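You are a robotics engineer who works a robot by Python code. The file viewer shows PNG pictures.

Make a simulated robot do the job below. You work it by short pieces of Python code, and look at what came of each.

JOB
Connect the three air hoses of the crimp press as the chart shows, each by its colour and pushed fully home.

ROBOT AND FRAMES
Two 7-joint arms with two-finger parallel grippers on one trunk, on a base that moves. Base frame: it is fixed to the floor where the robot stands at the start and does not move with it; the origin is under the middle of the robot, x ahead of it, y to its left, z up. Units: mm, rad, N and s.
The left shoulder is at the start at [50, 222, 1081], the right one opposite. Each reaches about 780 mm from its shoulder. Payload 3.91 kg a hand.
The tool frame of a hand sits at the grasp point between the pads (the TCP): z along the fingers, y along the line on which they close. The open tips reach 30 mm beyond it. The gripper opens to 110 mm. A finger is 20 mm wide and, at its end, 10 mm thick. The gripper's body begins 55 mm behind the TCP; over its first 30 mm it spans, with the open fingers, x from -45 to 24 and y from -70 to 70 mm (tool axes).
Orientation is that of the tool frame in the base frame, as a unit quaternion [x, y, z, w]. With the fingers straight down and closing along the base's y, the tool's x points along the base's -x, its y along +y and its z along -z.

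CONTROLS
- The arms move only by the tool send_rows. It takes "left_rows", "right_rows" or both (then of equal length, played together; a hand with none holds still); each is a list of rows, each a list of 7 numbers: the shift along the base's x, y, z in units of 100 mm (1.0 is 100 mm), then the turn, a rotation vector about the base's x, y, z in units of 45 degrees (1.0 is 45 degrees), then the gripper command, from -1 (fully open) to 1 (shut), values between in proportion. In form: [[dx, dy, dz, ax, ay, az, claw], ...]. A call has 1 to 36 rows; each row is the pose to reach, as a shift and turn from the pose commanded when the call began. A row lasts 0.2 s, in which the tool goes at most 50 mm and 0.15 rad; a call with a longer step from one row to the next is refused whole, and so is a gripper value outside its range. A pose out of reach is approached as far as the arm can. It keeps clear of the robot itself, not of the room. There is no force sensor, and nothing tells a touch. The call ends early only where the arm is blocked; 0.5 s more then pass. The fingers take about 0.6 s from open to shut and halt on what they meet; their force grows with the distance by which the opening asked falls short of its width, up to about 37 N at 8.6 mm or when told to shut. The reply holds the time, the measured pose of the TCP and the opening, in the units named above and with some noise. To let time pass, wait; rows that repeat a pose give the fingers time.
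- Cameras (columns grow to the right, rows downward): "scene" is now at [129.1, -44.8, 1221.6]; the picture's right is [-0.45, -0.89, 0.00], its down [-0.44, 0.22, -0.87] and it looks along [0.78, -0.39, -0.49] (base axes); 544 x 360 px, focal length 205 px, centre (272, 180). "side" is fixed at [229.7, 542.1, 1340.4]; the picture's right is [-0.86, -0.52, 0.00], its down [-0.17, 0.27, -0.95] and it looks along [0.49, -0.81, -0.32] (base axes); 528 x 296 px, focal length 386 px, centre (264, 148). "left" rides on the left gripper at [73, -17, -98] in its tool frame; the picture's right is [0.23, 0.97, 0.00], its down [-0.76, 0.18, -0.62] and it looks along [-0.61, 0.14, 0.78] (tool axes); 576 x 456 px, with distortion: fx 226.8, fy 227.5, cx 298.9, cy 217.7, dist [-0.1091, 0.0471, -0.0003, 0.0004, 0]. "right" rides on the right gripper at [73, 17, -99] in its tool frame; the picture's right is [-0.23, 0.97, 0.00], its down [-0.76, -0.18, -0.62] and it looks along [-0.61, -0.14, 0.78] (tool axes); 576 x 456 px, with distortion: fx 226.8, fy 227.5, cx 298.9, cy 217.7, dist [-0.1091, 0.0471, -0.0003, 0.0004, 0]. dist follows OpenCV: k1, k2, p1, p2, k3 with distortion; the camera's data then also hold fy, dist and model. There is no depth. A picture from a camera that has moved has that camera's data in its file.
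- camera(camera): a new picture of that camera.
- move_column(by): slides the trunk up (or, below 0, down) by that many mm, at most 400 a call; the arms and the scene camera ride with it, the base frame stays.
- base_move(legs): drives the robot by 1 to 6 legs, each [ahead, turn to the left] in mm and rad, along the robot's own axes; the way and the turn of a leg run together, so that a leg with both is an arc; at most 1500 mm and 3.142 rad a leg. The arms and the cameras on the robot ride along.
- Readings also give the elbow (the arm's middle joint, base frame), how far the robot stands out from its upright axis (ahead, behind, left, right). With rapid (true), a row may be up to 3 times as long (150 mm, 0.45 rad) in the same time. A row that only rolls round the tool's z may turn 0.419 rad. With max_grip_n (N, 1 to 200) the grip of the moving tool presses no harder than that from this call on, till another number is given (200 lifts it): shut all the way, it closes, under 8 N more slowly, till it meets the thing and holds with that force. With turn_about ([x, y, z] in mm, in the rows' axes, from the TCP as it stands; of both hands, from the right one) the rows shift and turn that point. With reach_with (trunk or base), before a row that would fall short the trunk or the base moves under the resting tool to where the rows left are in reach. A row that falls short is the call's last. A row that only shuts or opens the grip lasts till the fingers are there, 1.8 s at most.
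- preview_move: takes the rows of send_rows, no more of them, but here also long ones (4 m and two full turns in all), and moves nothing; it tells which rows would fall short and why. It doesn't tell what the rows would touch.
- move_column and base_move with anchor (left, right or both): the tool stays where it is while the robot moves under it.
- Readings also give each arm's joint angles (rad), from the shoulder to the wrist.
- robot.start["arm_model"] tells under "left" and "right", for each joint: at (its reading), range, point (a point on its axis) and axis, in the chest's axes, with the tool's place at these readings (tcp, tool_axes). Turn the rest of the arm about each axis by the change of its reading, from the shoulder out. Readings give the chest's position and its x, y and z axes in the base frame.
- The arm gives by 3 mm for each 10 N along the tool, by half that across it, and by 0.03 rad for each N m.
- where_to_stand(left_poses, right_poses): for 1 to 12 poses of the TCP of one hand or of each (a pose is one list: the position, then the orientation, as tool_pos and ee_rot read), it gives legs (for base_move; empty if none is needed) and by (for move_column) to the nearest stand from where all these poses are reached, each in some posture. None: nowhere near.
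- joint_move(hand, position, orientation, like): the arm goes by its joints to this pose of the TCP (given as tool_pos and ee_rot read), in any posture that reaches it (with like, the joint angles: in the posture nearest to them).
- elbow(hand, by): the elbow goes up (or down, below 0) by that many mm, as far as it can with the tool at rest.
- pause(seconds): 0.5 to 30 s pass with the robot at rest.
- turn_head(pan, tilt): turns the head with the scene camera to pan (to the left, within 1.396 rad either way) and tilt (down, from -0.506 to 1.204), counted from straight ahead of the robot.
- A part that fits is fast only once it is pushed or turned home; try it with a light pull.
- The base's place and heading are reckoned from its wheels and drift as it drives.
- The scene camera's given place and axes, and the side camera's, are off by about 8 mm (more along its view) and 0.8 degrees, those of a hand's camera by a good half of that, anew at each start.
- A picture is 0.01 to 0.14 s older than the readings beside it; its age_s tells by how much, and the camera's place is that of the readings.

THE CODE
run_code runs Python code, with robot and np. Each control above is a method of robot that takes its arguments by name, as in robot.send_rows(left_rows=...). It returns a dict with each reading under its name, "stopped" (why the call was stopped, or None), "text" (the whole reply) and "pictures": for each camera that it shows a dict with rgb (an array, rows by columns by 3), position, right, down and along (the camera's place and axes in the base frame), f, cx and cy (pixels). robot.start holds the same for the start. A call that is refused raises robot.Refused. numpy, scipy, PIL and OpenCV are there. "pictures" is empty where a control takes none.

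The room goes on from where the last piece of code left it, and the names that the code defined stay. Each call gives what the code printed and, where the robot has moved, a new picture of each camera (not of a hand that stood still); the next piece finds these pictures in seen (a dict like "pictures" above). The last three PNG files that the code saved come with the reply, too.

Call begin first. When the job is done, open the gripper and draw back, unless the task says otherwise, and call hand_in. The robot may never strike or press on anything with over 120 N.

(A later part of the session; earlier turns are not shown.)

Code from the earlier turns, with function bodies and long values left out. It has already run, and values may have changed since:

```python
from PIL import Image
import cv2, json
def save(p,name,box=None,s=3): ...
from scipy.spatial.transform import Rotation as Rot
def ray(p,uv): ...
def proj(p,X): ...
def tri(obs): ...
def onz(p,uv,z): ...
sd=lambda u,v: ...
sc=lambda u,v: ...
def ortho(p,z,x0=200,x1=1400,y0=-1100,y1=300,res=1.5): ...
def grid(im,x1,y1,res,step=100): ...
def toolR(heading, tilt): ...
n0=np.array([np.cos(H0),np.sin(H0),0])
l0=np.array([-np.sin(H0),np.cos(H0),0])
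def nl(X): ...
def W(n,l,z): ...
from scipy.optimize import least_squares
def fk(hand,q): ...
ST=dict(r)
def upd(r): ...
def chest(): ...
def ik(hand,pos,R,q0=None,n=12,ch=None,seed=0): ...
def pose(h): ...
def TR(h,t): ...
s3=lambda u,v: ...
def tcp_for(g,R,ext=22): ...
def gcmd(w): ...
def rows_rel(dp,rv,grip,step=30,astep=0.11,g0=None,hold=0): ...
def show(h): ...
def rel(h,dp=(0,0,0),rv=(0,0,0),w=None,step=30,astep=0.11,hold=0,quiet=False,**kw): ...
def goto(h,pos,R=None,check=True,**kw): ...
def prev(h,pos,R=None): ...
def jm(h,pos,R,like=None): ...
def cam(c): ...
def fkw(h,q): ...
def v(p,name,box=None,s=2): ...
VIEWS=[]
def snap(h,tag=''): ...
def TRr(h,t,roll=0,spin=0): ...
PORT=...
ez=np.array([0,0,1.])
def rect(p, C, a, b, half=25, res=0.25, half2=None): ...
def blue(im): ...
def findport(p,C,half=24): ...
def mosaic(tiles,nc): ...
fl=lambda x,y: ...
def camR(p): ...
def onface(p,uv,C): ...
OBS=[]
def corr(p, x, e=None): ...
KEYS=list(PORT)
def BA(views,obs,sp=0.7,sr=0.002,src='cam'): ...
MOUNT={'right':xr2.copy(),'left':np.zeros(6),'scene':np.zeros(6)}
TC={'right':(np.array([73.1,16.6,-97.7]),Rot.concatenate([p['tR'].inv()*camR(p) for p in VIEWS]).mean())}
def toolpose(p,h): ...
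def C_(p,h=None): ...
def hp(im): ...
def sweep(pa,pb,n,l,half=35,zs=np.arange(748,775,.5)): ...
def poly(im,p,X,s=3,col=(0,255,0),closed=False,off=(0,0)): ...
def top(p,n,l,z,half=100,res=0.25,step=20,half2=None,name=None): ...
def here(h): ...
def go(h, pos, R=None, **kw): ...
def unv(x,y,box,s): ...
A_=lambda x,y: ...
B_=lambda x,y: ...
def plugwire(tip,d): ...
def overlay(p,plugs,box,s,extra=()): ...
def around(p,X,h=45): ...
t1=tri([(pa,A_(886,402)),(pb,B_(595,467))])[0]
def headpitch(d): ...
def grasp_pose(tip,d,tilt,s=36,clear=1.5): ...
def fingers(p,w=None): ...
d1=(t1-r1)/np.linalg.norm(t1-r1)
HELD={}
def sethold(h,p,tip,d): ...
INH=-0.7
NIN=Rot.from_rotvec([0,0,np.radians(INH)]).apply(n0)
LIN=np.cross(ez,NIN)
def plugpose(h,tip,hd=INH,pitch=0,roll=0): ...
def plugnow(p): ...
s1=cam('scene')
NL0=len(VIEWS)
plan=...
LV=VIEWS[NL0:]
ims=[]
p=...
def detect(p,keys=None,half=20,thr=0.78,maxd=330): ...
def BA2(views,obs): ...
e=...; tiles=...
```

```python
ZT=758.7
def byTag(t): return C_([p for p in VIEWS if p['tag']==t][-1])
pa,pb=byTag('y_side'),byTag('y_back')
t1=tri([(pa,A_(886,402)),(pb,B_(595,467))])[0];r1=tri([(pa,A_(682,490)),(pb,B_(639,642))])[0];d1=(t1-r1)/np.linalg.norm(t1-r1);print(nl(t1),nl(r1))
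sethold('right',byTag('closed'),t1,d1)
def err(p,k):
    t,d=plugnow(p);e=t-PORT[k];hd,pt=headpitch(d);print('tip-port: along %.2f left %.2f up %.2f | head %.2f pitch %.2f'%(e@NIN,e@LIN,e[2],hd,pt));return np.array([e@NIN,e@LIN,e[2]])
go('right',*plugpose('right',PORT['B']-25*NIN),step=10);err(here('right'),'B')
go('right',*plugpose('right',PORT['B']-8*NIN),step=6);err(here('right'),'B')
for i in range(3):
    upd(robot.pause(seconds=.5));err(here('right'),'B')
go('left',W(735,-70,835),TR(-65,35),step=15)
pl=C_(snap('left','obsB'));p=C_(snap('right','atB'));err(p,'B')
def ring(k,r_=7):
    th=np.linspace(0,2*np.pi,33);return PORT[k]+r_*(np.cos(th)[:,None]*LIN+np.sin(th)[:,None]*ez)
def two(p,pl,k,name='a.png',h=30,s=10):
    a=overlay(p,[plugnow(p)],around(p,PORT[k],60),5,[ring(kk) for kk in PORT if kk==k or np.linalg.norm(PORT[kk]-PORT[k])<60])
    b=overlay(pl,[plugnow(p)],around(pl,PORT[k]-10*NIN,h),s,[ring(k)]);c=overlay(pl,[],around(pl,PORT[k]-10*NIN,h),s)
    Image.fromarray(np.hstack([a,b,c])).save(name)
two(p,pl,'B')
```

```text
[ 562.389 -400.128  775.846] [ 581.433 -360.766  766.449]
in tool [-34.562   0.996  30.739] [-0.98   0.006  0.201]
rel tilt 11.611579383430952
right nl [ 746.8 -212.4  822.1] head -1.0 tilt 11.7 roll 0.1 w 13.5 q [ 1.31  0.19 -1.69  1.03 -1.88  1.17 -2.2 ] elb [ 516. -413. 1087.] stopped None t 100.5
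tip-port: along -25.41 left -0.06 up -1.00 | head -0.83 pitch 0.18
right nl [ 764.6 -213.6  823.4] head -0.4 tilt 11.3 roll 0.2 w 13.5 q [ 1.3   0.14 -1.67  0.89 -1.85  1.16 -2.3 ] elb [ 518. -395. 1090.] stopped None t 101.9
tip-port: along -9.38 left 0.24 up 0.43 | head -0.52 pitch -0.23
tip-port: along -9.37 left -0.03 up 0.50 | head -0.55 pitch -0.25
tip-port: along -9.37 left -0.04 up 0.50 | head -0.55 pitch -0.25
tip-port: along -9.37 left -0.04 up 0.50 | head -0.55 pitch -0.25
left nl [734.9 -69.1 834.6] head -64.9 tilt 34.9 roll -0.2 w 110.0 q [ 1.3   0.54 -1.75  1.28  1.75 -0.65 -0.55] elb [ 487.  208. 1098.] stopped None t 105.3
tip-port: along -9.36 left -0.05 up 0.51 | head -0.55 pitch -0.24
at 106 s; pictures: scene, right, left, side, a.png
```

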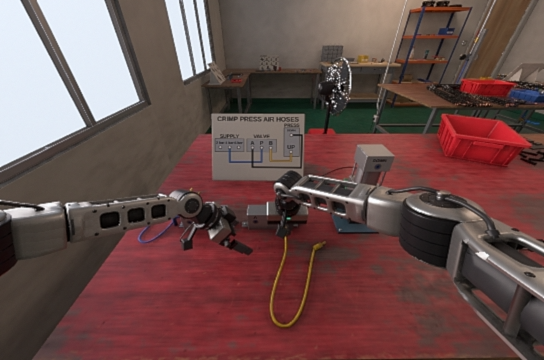

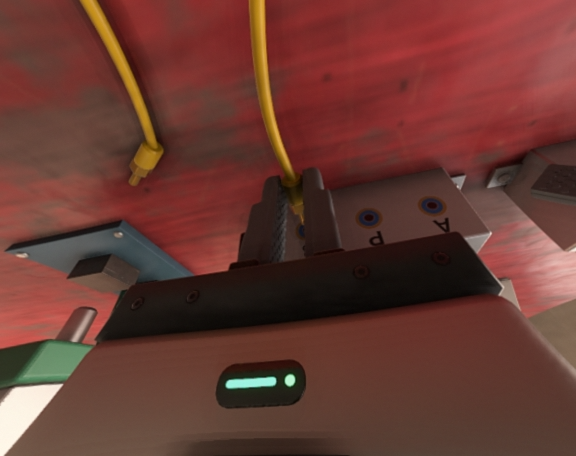

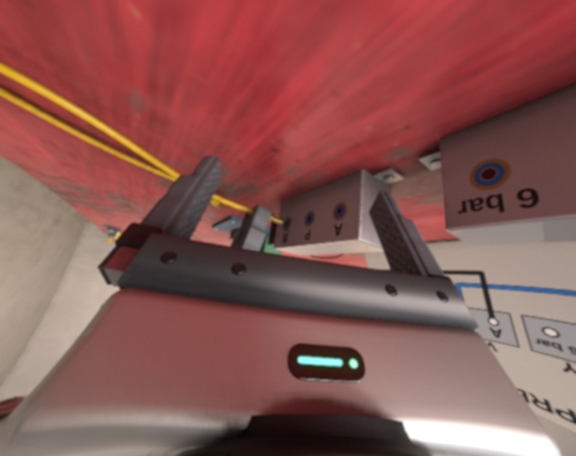

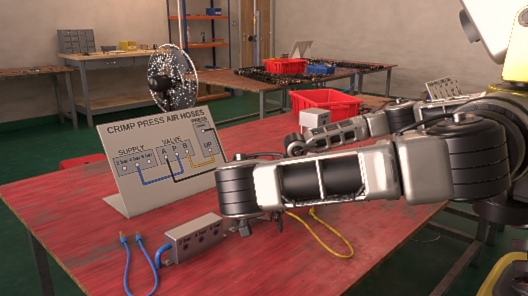

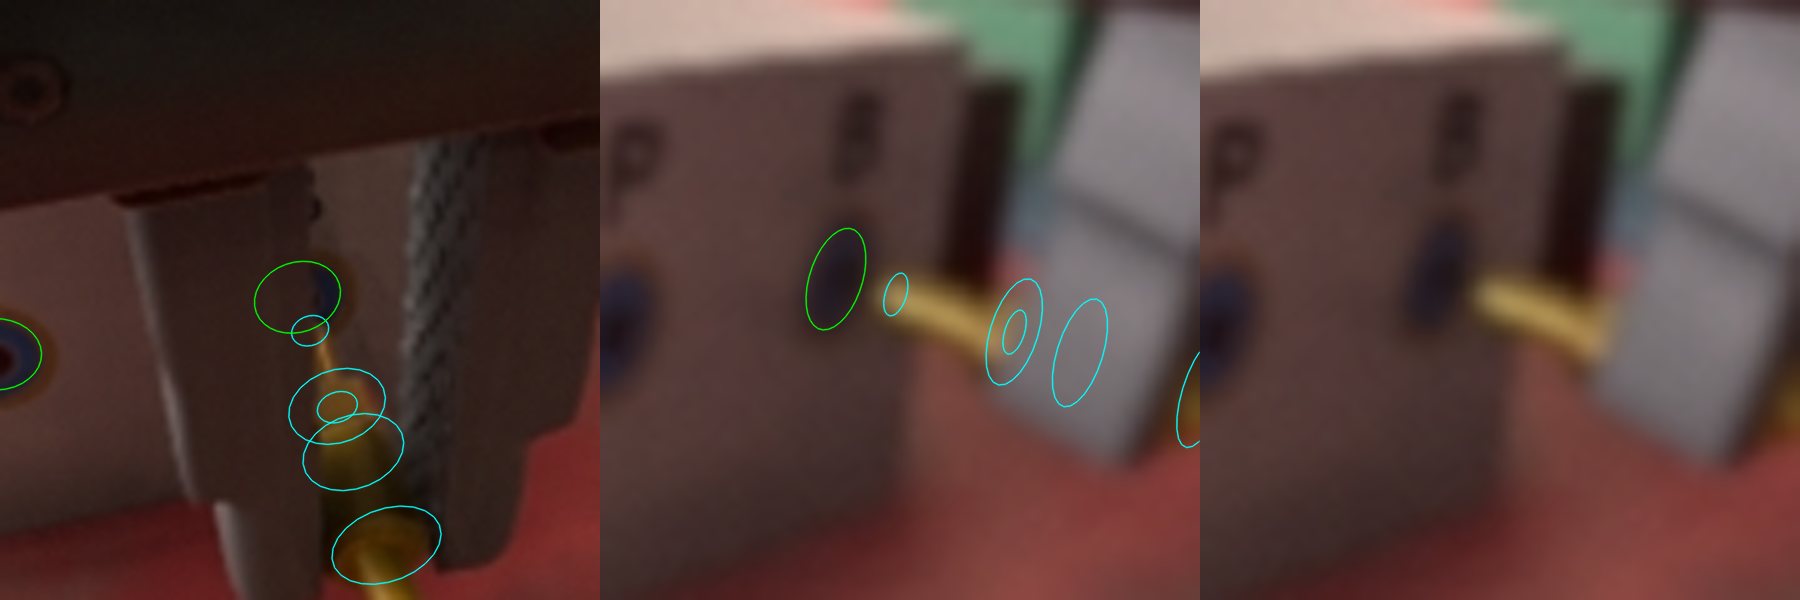

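```python
def push(h,k,steps,lag=3.0,obs=None):
    e0=err(here(h),k);cmd=0
    for s in steps:
        r=rel(h,s*NIN,step=2,quiet=True,hold=1);cmd+=s
        e=err(here(h),k);print('   cmd %.1f got %.1f w %.1f'%(cmd,e[0]-e0[0],ST[h+'_width']))
        if r['stopped'] or cmd-(e[0]-e0[0])>lag: break
push('right','B',[4,4,4,4])
pl=C_(snap('left','obsB'));p=C_(snap('right','atB'));err(p,'B');two(p,pl,'B')
```

```text
tip-port: along -9.36 left -0.05 up 0.51 | head -0.55 pitch -0.24
tip-port: along -4.26 left 1.64 up 0.39 | head -0.59 pitch -0.38
   cmd 4.0 got 5.1 w 13.4
tip-port: along -0.14 left -0.03 up 0.22 | head -0.59 pitch -0.14
   cmd 8.0 got 9.2 w 13.4
tip-port: along 1.36 left 0.70 up 0.39 | head -0.55 pitch -0.57
   cmd 12.0 got 10.7 w 13.4
tip-port: along 6.98 left 0.29 up 0.65 | head -0.57 pitch -0.40
   cmd 16.0 got 16.3 w 13.4
tip-port: along 6.98 left 0.28 up 0.65 | head -0.57 pitch -0.40
at 111 s; pictures: scene, right, side, a.png
```

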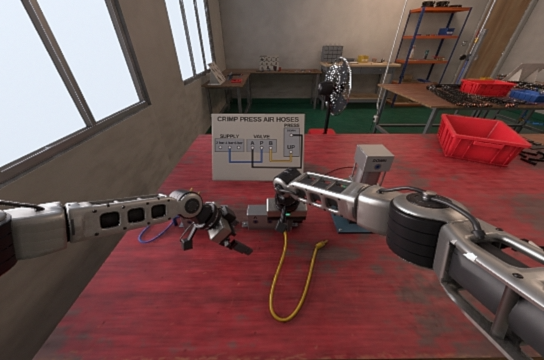

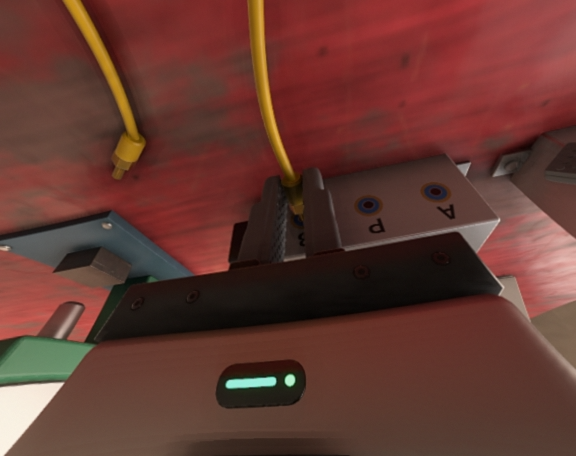

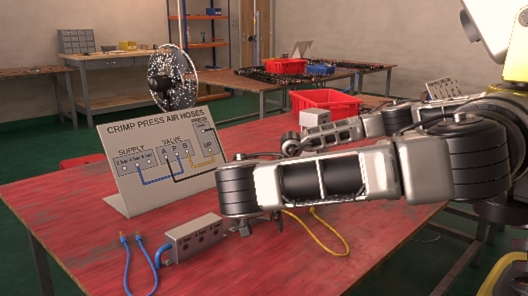

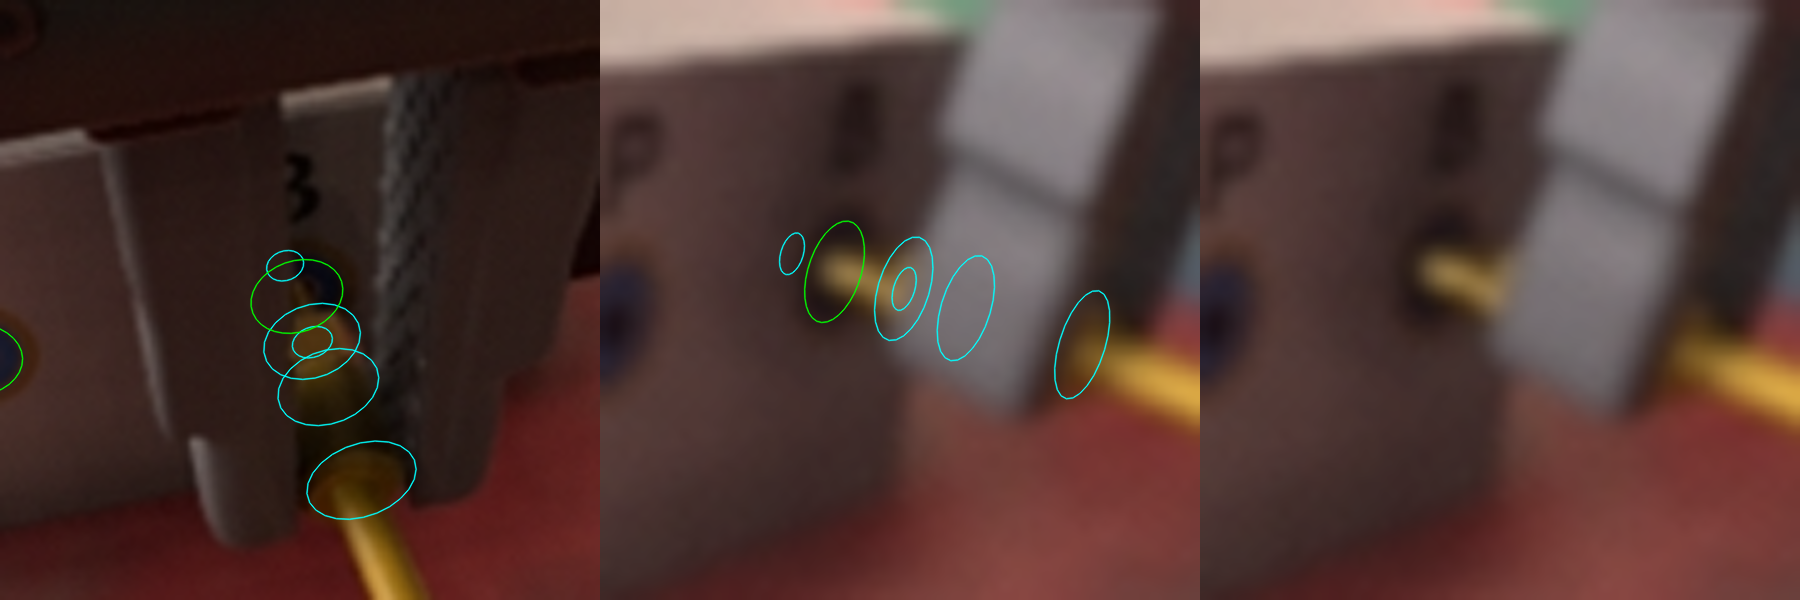

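```python
def ringshift(p,keys):
    o,_=detect(p,keys,half=15,thr=.7)
    return {k:(round((X-PORT[k])@LIN,2),round((X-PORT[k])[2],2)) for k,uv,s,X in o}
def push(h,k,steps,lag=3.0,keys=(),cmd0=None):
    e0=err(here(h),k);cmd=e0[0] if cmd0 is None else cmd0;ims=[]
    for s in steps:
        r=rel(h,s*NIN,step=2,quiet=True,hold=1);cmd+=s;p=here(h)
        e=err(p,k);print('   cmd %.1f got %.1f w %.1f'%(cmd,e[0],ST[h+'_width']),{a:tuple(map(float,b)) for a,b in ringshift(p,keys).items()})
        ims.append(overlay(p,[],around(p,p['T']+p['R'].apply([-15,0,25]),40),5))
        if r['stopped'] or cmd-e[0]>lag: break
    Image.fromarray(mosaic(ims,min(4,len(ims)))).save('b.png');return cmd
cmd=push('right','B',[3,3,3,3,2],lag=3.5,keys=['A','P'],cmd0=6.6)
pl=C_(snap('left','obsB'));p=C_(snap('right','atB'));err(p,'B');two(p,pl,'B')
```

```text
tip-port: along 6.98 left 0.28 up 0.65 | head -0.57 pitch -0.40
tip-port: along 8.84 left 0.05 up 2.01 | head -0.57 pitch -0.33
   cmd 9.6 got 8.8 w 13.4 {'A': (1.52, -0.27), 'P': (0.99, -0.13)}
tip-port: along 11.36 left 1.00 up 2.27 | head -0.62 pitch -0.58
   cmd 12.6 got 11.4 w 13.4 {'A': (1.73, 0.99), 'P': (1.62, 1.13)}
tip-port: along 12.36 left -0.25 up 1.03 | head -0.62 pitch -0.91
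   cmd 15.6 got 12.4 w 13.4 {'A': (0.62, -0.5), 'P': (0.4, -0.26)}
tip-port: along 15.90 left -0.54 up 1.24 | head -0.64 pitch -0.96
   cmd 18.6 got 15.9 w 13.4 {'A': (0.12, 0.08), 'P': (0.09, 0.29)}
tip-port: along 17.10 left -0.71 up 0.61 | head -0.64 pitch -1.10
   cmd 20.6 got 17.1 w 13.4 {'A': (0.18, -0.79), 'P': (0.06, -0.61)}
tip-port: along 17.15 left -0.74 up 0.65 | head -0.66 pitch -1.13
at 115 s; pictures: scene, right, side, b.png, a.png
```

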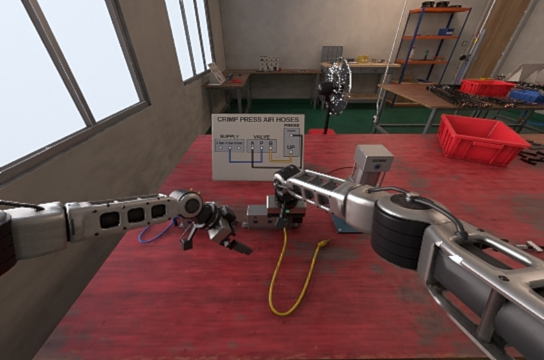

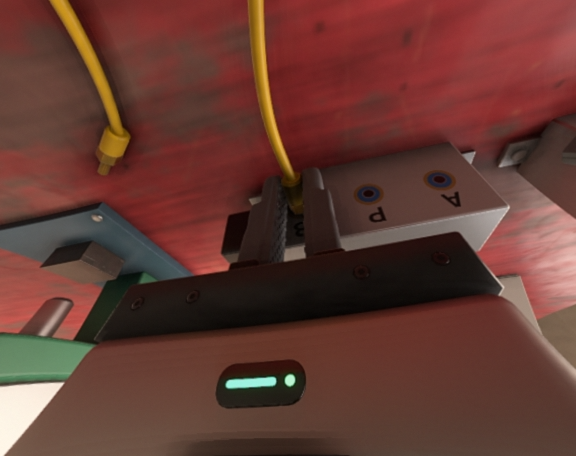

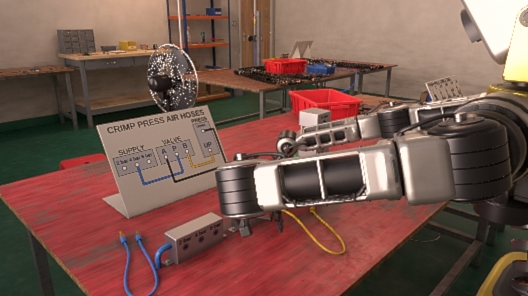

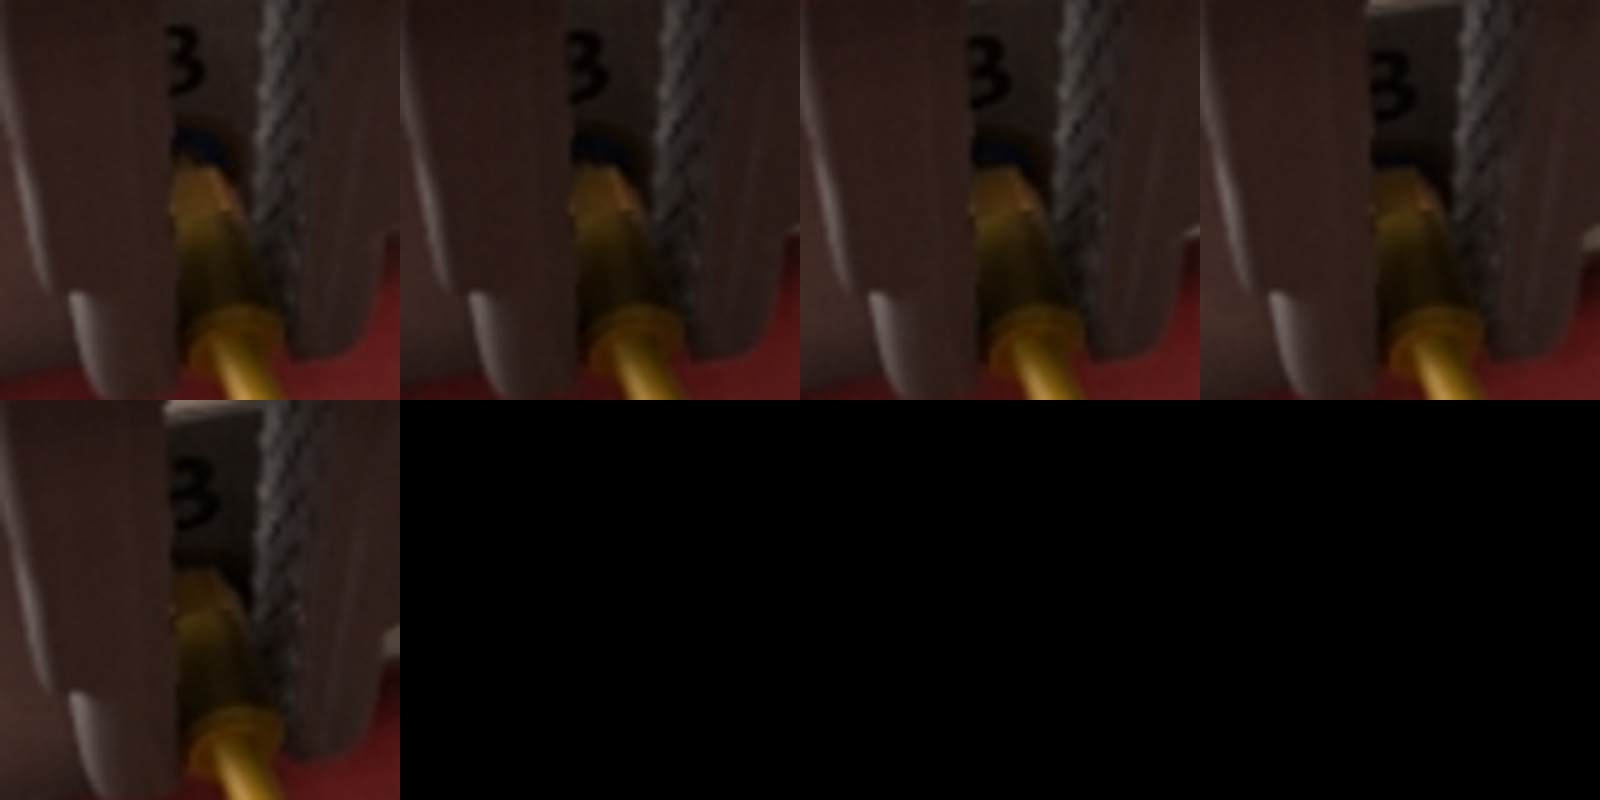

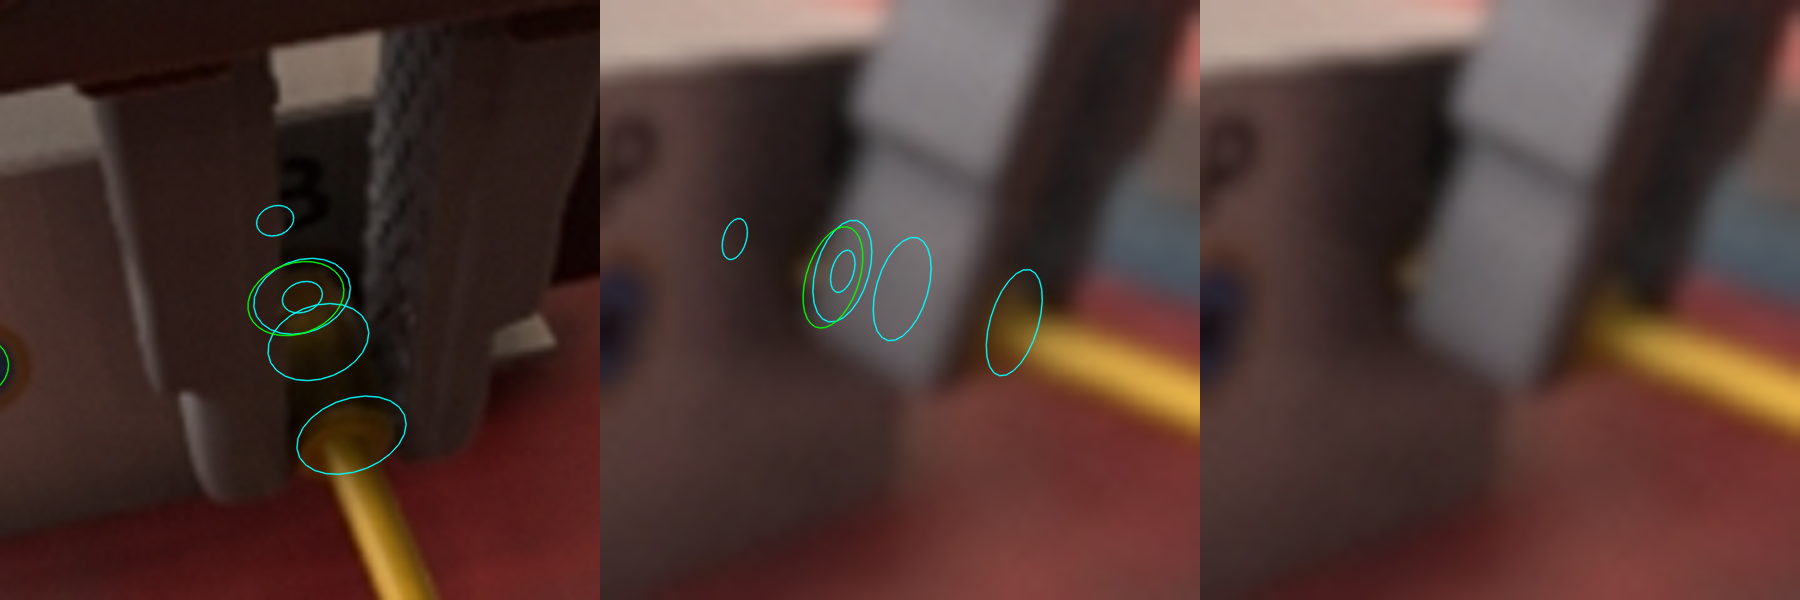

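```python
def fix(p,keys,sp=0.8,verbose=False):
    o,_=detect(p,keys,half=15,thr=.72)
    if not o: return p
    def f(z):
        q=corr(p,np.zeros(6),z);return np.concatenate([(proj(q,PORT[k])-uv)/.2 for k,uv,s,X in o]+[z[:3]/sp,z[3:]/.001])
    z=least_squares(f,np.zeros(6),x_scale=[1,1,1,.001,.001,.001]).x;q=corr(p,np.zeros(6),z)
    Rz=Rot.from_rotvec(z[3:]);q['T']=q['position']+Rz.apply(p['T']-p['position']);q['R']=Rz*p['R']
    if verbose: print('fix',[a[0] for a in o],nl(z[:3]))
    return q
def push(h,k,steps,lag=3.0,keys=(),cmd0=None):
    e0=err(fix(here(h),keys),k);cmd=e0[0] if cmd0 is None else cmd0;ims=[]
    for s in steps:
        r=rel(h,s*NIN,step=2,quiet=True,hold=1);cmd+=s;p=fix(here(h),keys)
        print('cmd %.1f w %.1f '%(cmd,ST[h+'_width']),end='');e=err(p,k)
        ims.append(np.clip(overlay(p,[],around(p,p['T']+p['R'].apply([-15,0,25]),40),5)*1.8,0,255).astype(np.uint8))
        if r['stopped'] or cmd-e[0]>lag: break
    Image.fromarray(mosaic(ims,min(4,len(ims)))).save('b.png');return cmd
cmd=push('right','B',[2,2],lag=6,keys=['A','P'],cmd0=cmd)
```

```text
tip-port: along 17.35 left -0.70 up 1.03 | head -0.66 pitch -1.12
cmd 22.6 w 13.4 tip-port: along 17.37 left -0.74 up 1.15 | head -0.64 pitch -1.38
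cmd 24.6 w 13.4 tip-port: along 17.81 left -0.62 up 0.70 | head -0.60 pitch -1.72
at 116 s; pictures: scene, side, b.png
```

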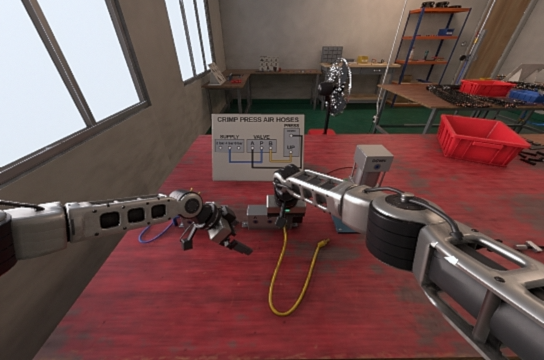

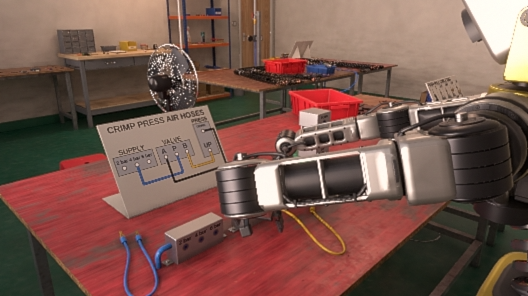

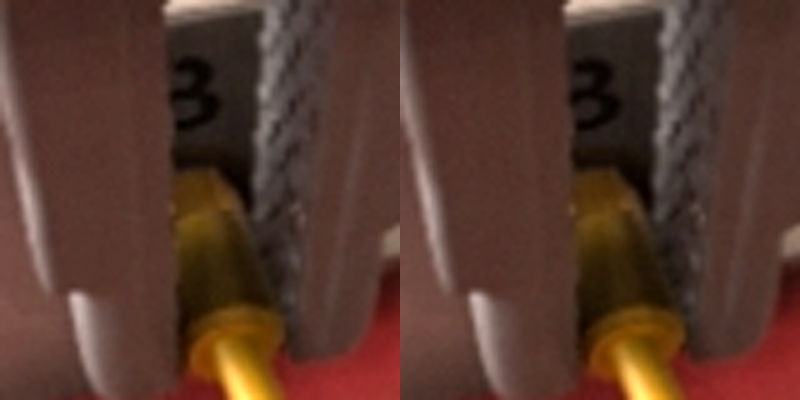

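```python
cmd=push('right','B',[-3.5,-3.5,-2],lag=99,keys=['A','P'],cmd0=cmd)
```

```text
tip-port: along 17.84 left -0.60 up 0.68 | head -0.60 pitch -1.72
cmd 21.1 w 13.4 tip-port: along 17.84 left -0.63 up 0.63 | head -0.53 pitch -1.24
cmd 17.6 w 13.4 tip-port: along 17.45 left -0.82 up 1.19 | head -0.55 pitch -0.76
cmd 15.6 w 13.4 tip-port: along 17.36 left -0.86 up 1.21 | head -0.56 pitch -0.43
at 118 s; pictures: scene, side, b.png
```

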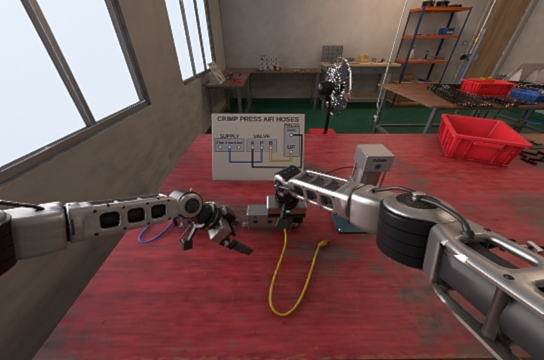

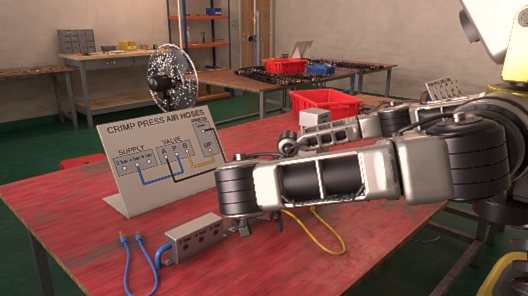

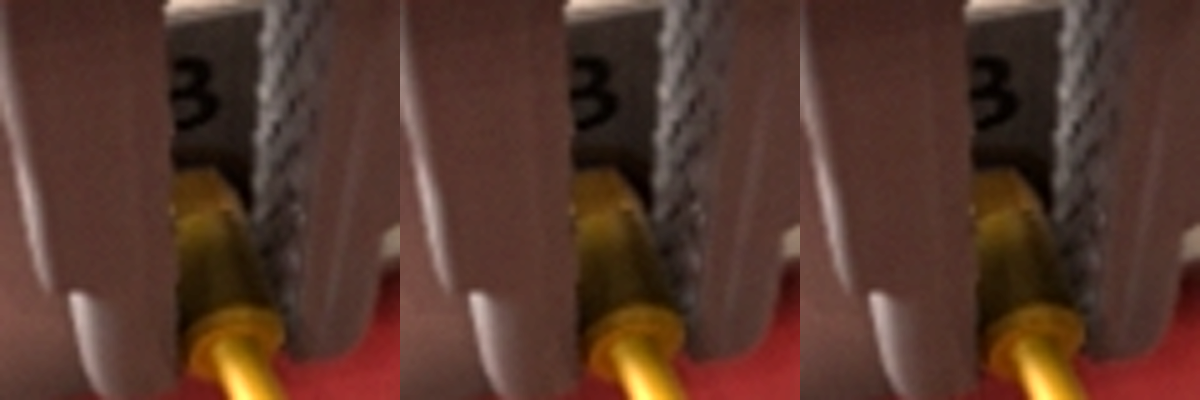

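```python
cmd=push('right','B',[-2,2.5],lag=99,keys=['A','P'],cmd0=cmd)
```

```text
tip-port: along 17.38 left -0.85 up 1.18 | head -0.56 pitch -0.43
cmd 13.6 w 13.4 tip-port: along 17.09 left -0.97 up 1.52 | head -0.61 pitch -0.06
cmd 16.1 w 13.4 tip-port: along 17.38 left -0.87 up 1.27 | head -0.62 pitch -0.11
at 119 s; pictures: scene, side, b.png
```

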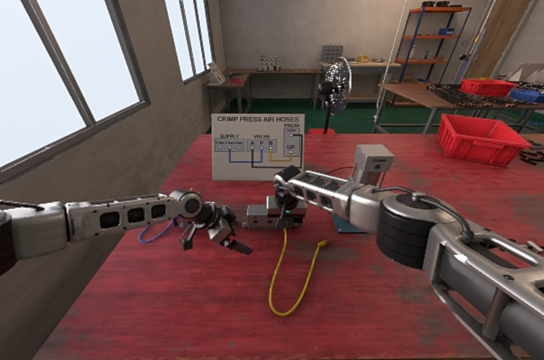

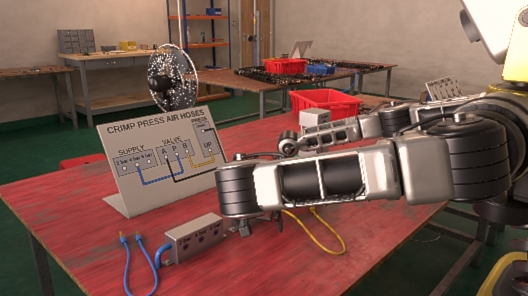

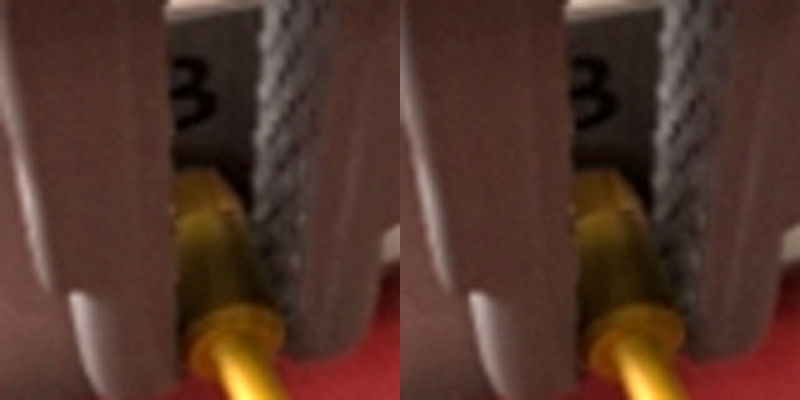

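```python
rel('right',4*NIN,step=2,quiet=True,hold=1);rel('right',-2.5*NIN,step=2,quiet=True,hold=1)
rel('right',w=30,hold=2)
rel('right',-15*NIN+50*ez,step=10)
pl=C_(snap('left','doneB'));p=fix(C_(snap('right','doneB')),['A','P'])
def seated(k): return (PORT[k]+18*NIN,NIN)
def two2(p,pl,k,name='a.png'):
    Image.fromarray(np.hstack([overlay(p,[],around(p,PORT[k]-10*NIN,40),7),overlay(p,[seated(k)],around(p,PORT[k]-10*NIN,40),7),overlay(pl,[],around(pl,PORT[k]-10*NIN,28),10)])).save(name)
two2(p,pl,'B')
```

```text
right nl [ 791.2 -213.1  822.7] head -0.7 tilt 11.4 roll 0.2 w 30.4 q [ 1.29  0.01 -1.64  0.6  -1.8   1.14 -2.48] elb [ 517. -356. 1088.] stopped None t 121.7
right nl [ 776.3 -212.6  873.6] head -0.7 tilt 11.5 roll 0.2 w 30.4 q [ 1.38  0.14 -1.64  0.9  -1.8   1.24 -2.32] elb [ 524. -396. 1116.] stopped None t 123.3
at 124 s; pictures: scene, right, side, a.png
```

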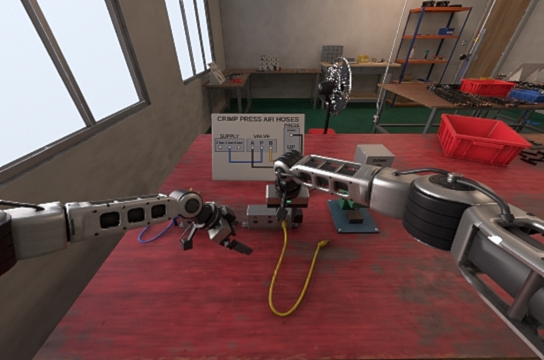

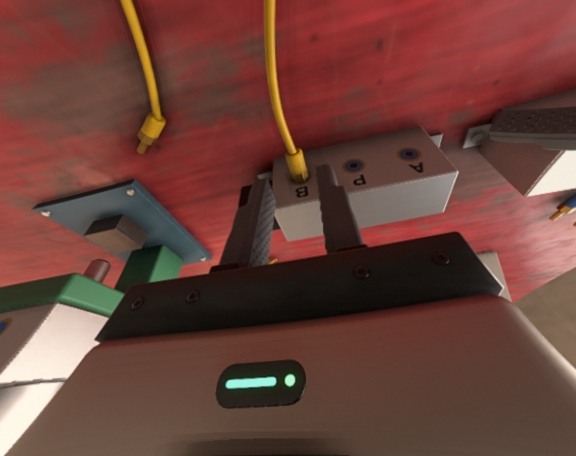

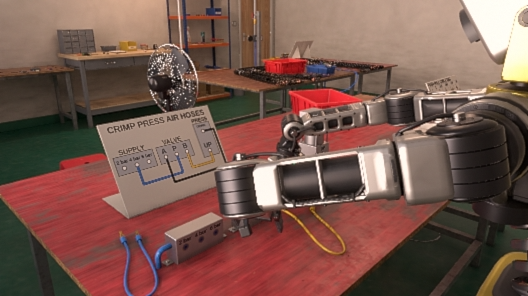

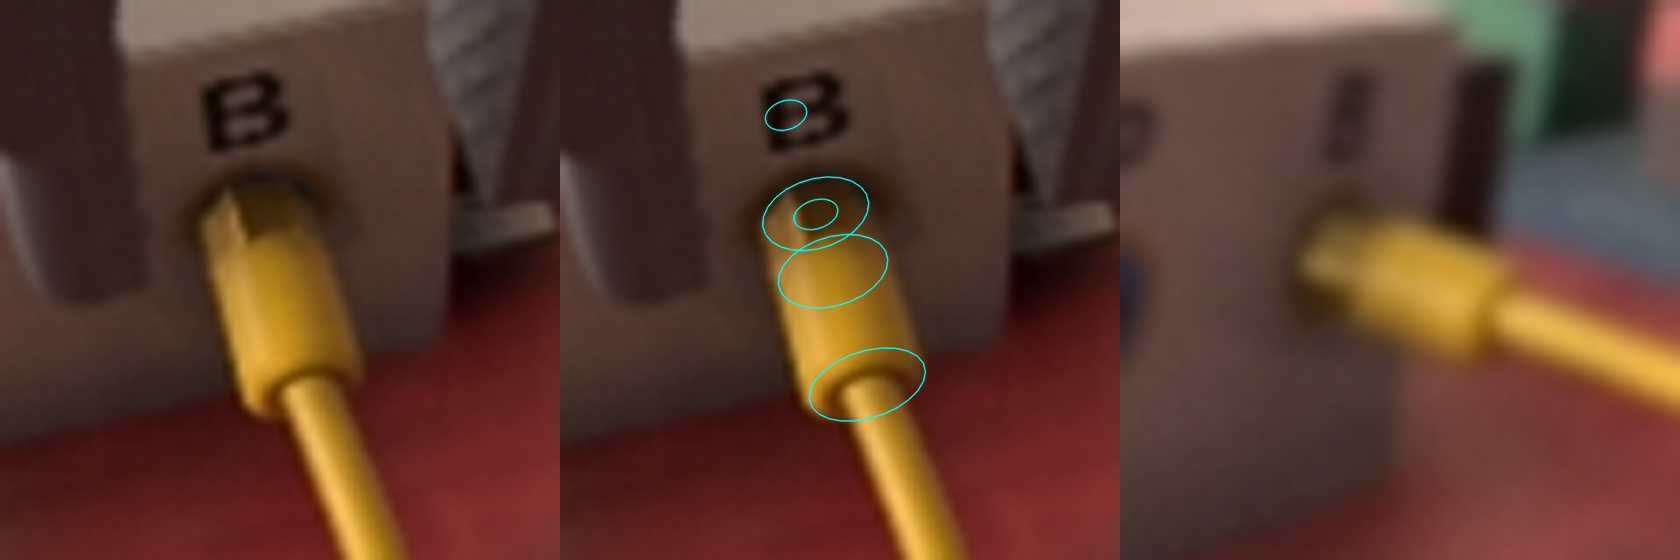

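```python
X=onz(p,(150,130),ZT+8);print(nl(X),nl(onz(p,(140,152),ZT+8)))
go('left',W(680,20,930),TR(-30,25),step=25)
go('right',X+np.array([0,0,85])-10*n0+25*l0,TR(20,8),w=60);pa=C_(snap('right','y2a'))
go('right',X+np.array([0,0,70])-25*n0,TR(-55,25));pb=C_(snap('right','y2b'))
BOX={}
def pick(views,X,h=40,s=8,name='a.png',gain=1.0):
    ims=[]
    for i,q in enumerate(views):
        b=around(q,X,h);BOX[i]=(q,b,s);ims.append(np.clip(overlay(q,[],b,s)*gain,0,255).astype(np.uint8))
    Image.fromarray(np.hstack(ims)).save(name)
def pk(*pts):
    o=[]
    for x,y in pts:
        q,b,s=BOX[0];wd=(b[2]-b[0])*s;q,b,s=BOX[int(x//wd)];o.append((q,unv(x%wd,y,b,s)))
    X,e=tri(o);print(nl(X),e);return X
pick([pa,pb],X)
```

```text
[ 746.51  -335.451  766.7  ] [ 762.519 -360.727  766.7  ]
left nl [679.8  20.7 930.5] head -30.1 tilt 25.5 roll 0.2 w 110.0 q [ 1.67  0.85 -1.93  1.86  1.3  -0.9   0.6 ] elb [ 440.  282. 1183.] stopped None t 125.9
right nl [ 737.  -309.3  851.1] head 19.6 tilt 8.3 roll 0.2 w 59.7 q [ 1.35  0.5  -1.65  1.24 -1.75  1.2  -2.71] elb [ 492. -499. 1106.] stopped None t 127.2
right nl [ 721.6 -335.6  837.1] head -54.8 tilt 24.8 roll 0.1 w 59.7 q [ 1.3   0.44 -1.7   1.35 -2.17  1.45 -1.15] elb [ 497. -483. 1095.] stopped None t 130.7
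at 131 s; pictures: scene, right, left, side, a.png
```

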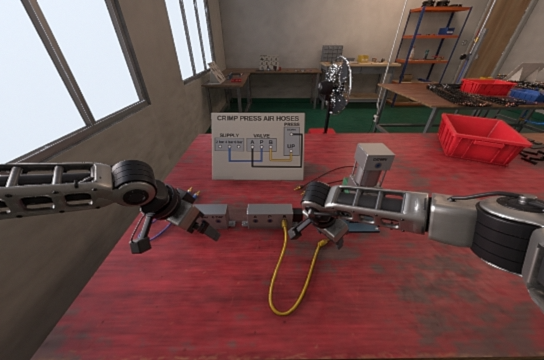

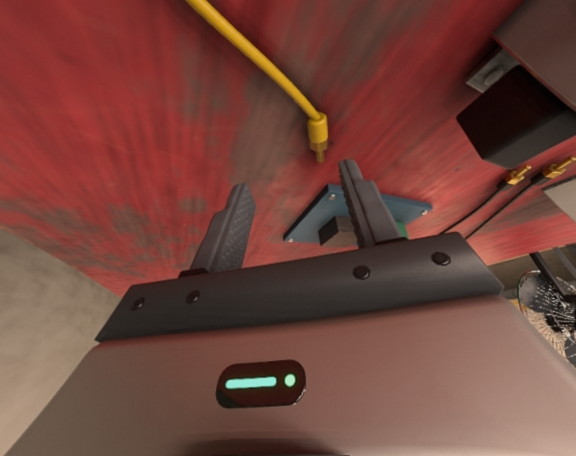

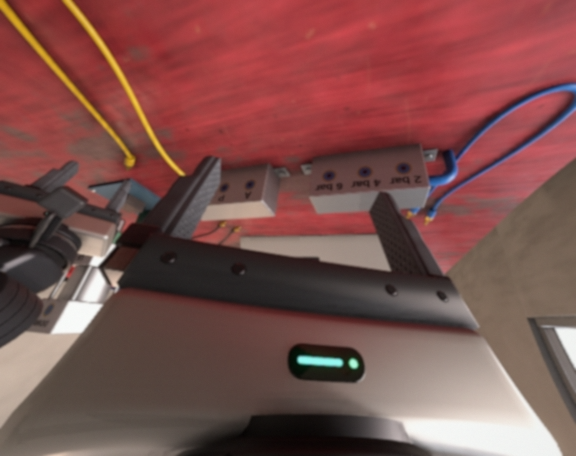

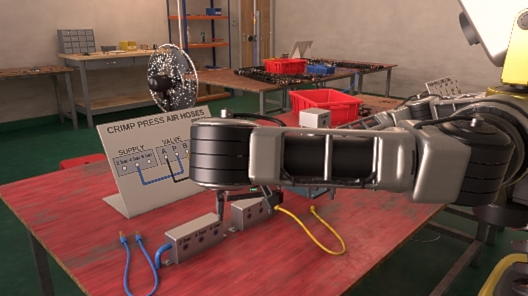

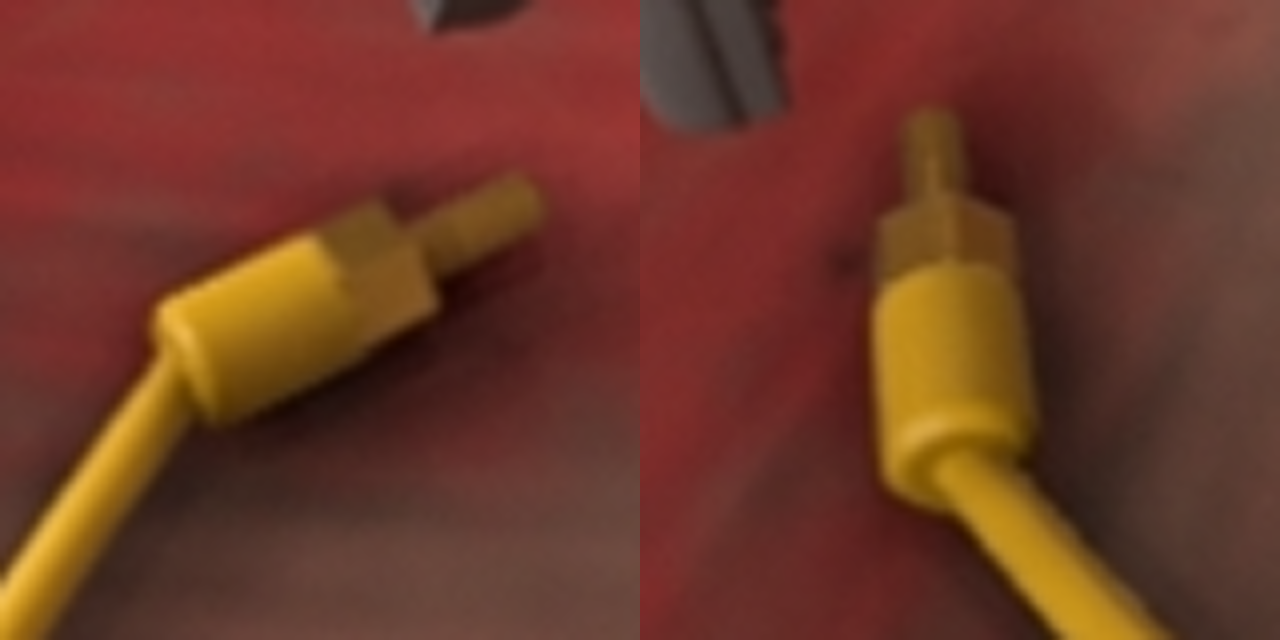

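```python
def plugfrom(tp,rp):
    t=pk(*tp);r_=pk(*rp);d=(t-r_)/np.linalg.norm(t-r_);print('len',np.linalg.norm(t-r_),headpitch(d))
    Image.fromarray(np.hstack([overlay(BOX[i][0],[(t,d)],BOX[i][1],BOX[i][2]) for i in range(len(tp))])).save('a.png');return t,d
t2,d2=plugfrom([(535,193),(932,122)],[(180,372),(958,470)])
```

```text
[ 762.634 -359.769  766.55 ] [0.524 0.524]
[ 739.943 -321.2    764.145] [0.035 0.035]
len 44.812660657080855 (np.float64(-59.53095380497344), np.float64(3.075930548736852))
at 131 s; pictures: a.png
```

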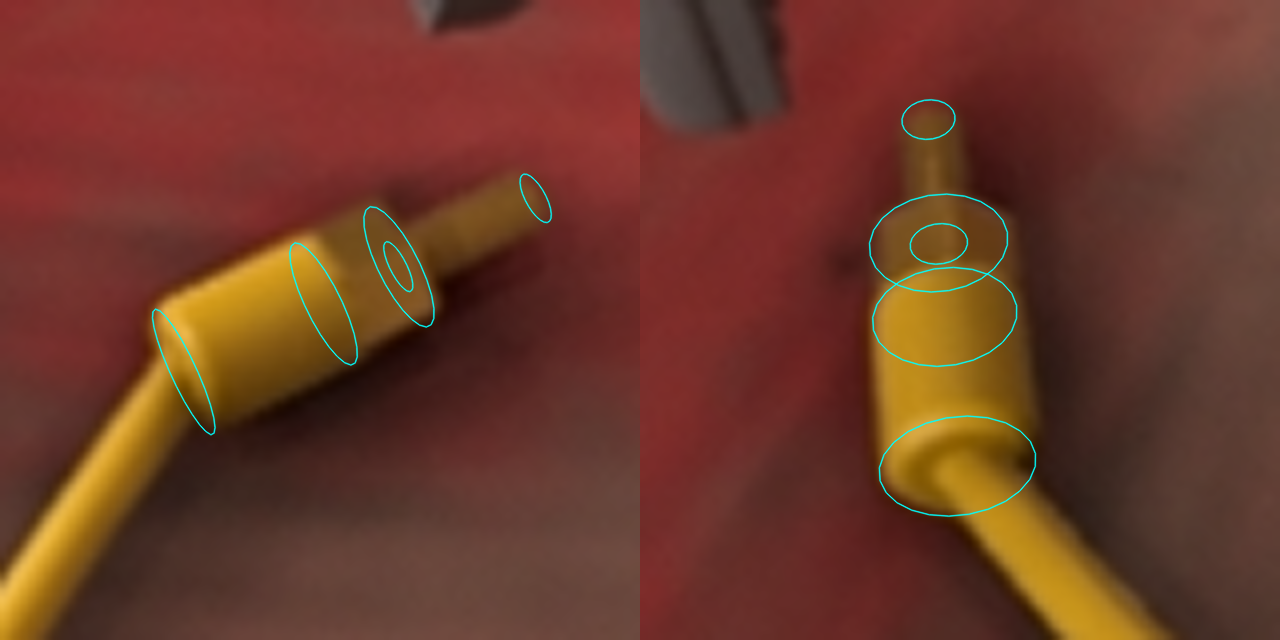

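```python
ZT=757.8
def grasp(h,t,d,tilt,s=36.5,clear=0.8,w=36,close=True):
    G,RG=grasp_pose(t,d,tilt,s,clear)
    go(h,G+22*ez,RG,w=w,step=20,hold=1)
    p1=here(h);e1=p1['T']-(G+22*ez)
    go(h,G,RG,step=8)
    p=C_(snap(h,'down'));print('pos err',nl(p['T']-G),np.degrees((p['R']*RG.inv()).as_rotvec()))
    im1=overlay(p,[(t,d)],around(p,t-30*d,45),7,fingers(p))
    if not close: Image.fromarray(im1).save('a.png');return p
    rel(h,w=19,hold=1,quiet=True);rel(h,w=0,hold=2)
    p=C_(snap(h,'closed'))
    Image.fromarray(np.hstack([im1,overlay(p,[(t,d)],around(p,t-30*d,45),7,fingers(p))])).save('a.png');sethold(h,p,t,d);return p
p=grasp('right',t2,d2,26,s=37)
```

```text
heading -59.5 pitch 3.1 ext 28.2
right nl [ 739.1 -317.   812.1] head -59.4 tilt 26.3 roll -0.4 w 35.5 q [ 1.26  0.29 -1.7   1.12 -2.18  1.43 -1.13] elb [ 507. -438. 1077.] stopped None t 132.1
right nl [ 737.9 -316.6  790.7] head -59.9 tilt 25.8 roll -0.0 w 35.5 q [ 1.23  0.26 -1.71  1.06 -2.2   1.38 -1.13] elb [ 507. -429. 1067.] stopped None t 133.0
pos err [-0.55   0.314  0.865] [ 0.015  0.147 -0.261]
right nl [ 737.7 -316.9  791. ] head -59.7 tilt 26.0 roll -0.0 w 12.5 q [ 1.23  0.26 -1.71  1.06 -2.2   1.38 -1.13] elb [ 507. -429. 1067.] stopped None t 135.3
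in tool [-32.648   0.014  44.462] [-0.92   0.003  0.392]
rel tilt 23.10667927714333
at 136 s; pictures: scene, right, side, a.png
```

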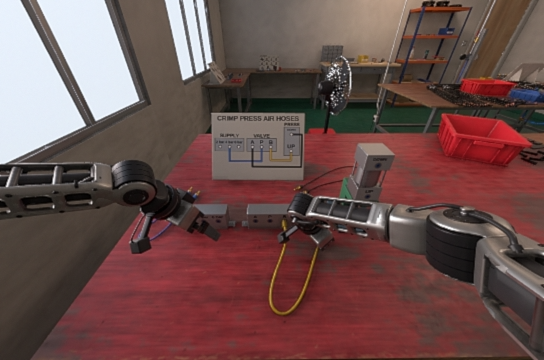

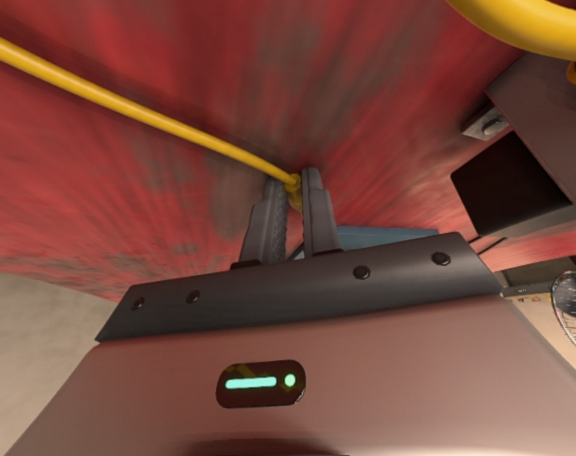

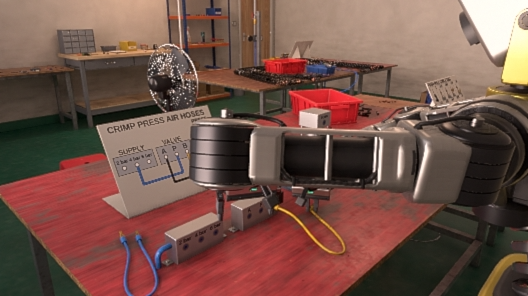

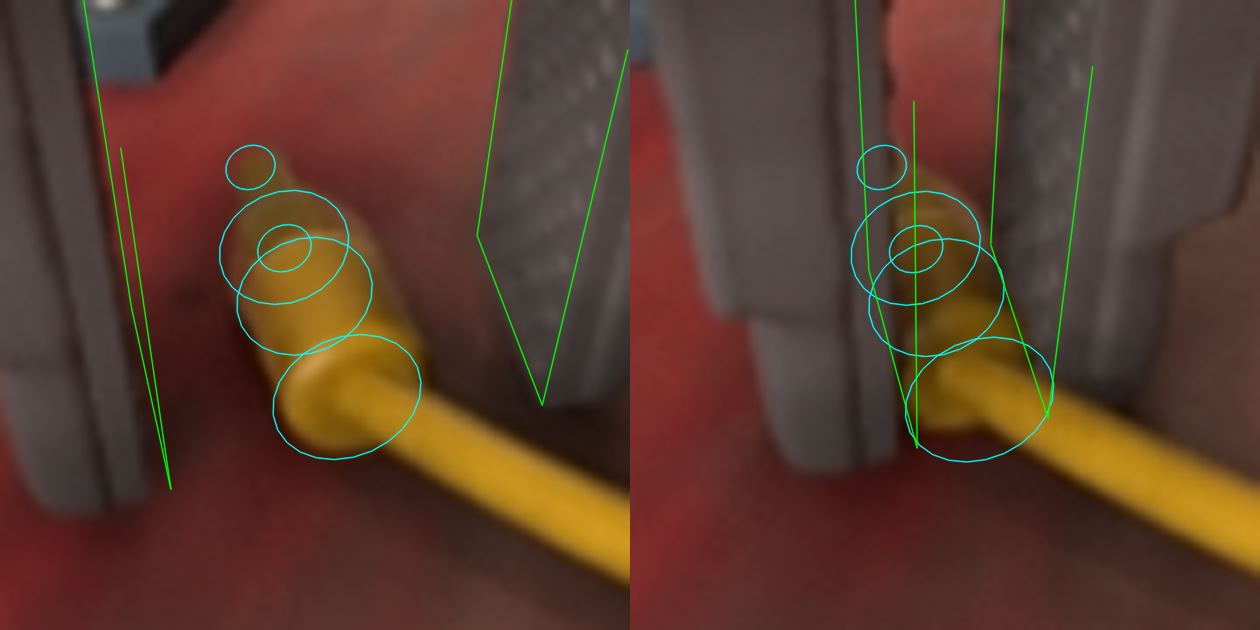

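```python
rel('right',[0,0,50],step=12)
go('right',*plugpose('right',W(745,-380,890)),step=15,astep=.08)
go('left',W(715,-245,880),TR(-80,45),step=25)
pl=C_(snap('left','grip'));p=C_(snap('right','grip'));t,d=plugnow(p)
body=[p['T']+p['R'].apply([[-45,y,-55],[24,y,-55],[24,y,-85],[-45,y,-85],[-45,y,-55]]) for y in (70,)]
Image.fromarray(np.hstack([overlay(p,[(t,d)],around(p,t-30*d,40),8,fingers(p)),overlay(pl,[(t,d)],around(pl,t-25*d,32),10,fingers(p,34)[1:]),overlay(pl,[],around(pl,t-25*d,32),10)])).save('a.png')
```

```text
right nl [ 737.6 -316.3  840.4] head -59.9 tilt 26.0 roll 0.0 w 12.4 q [ 1.31  0.32 -1.69  1.19 -2.15  1.48 -1.12] elb [ 509. -450. 1092.] stopped None t 137.1
right nl [ 698.6 -377.5  918.9] head -0.8 tilt 23.1 roll 0.0 w 12.5 q [ 1.48  0.88 -1.7   1.78 -2.02  1.16 -2.11] elb [ 434. -589. 1150.] stopped None t 140.2
left nl [ 715.6 -248.1  878.9] head -80.1 tilt 44.7 roll 0.1 w 110.0 q [ 1.28  0.17 -1.63  1.1   1.85 -0.68 -0.72] elb [ 516.  106. 1084.] stopped None t 142.9
at 144 s; pictures: scene, right, left, side, a.png
```

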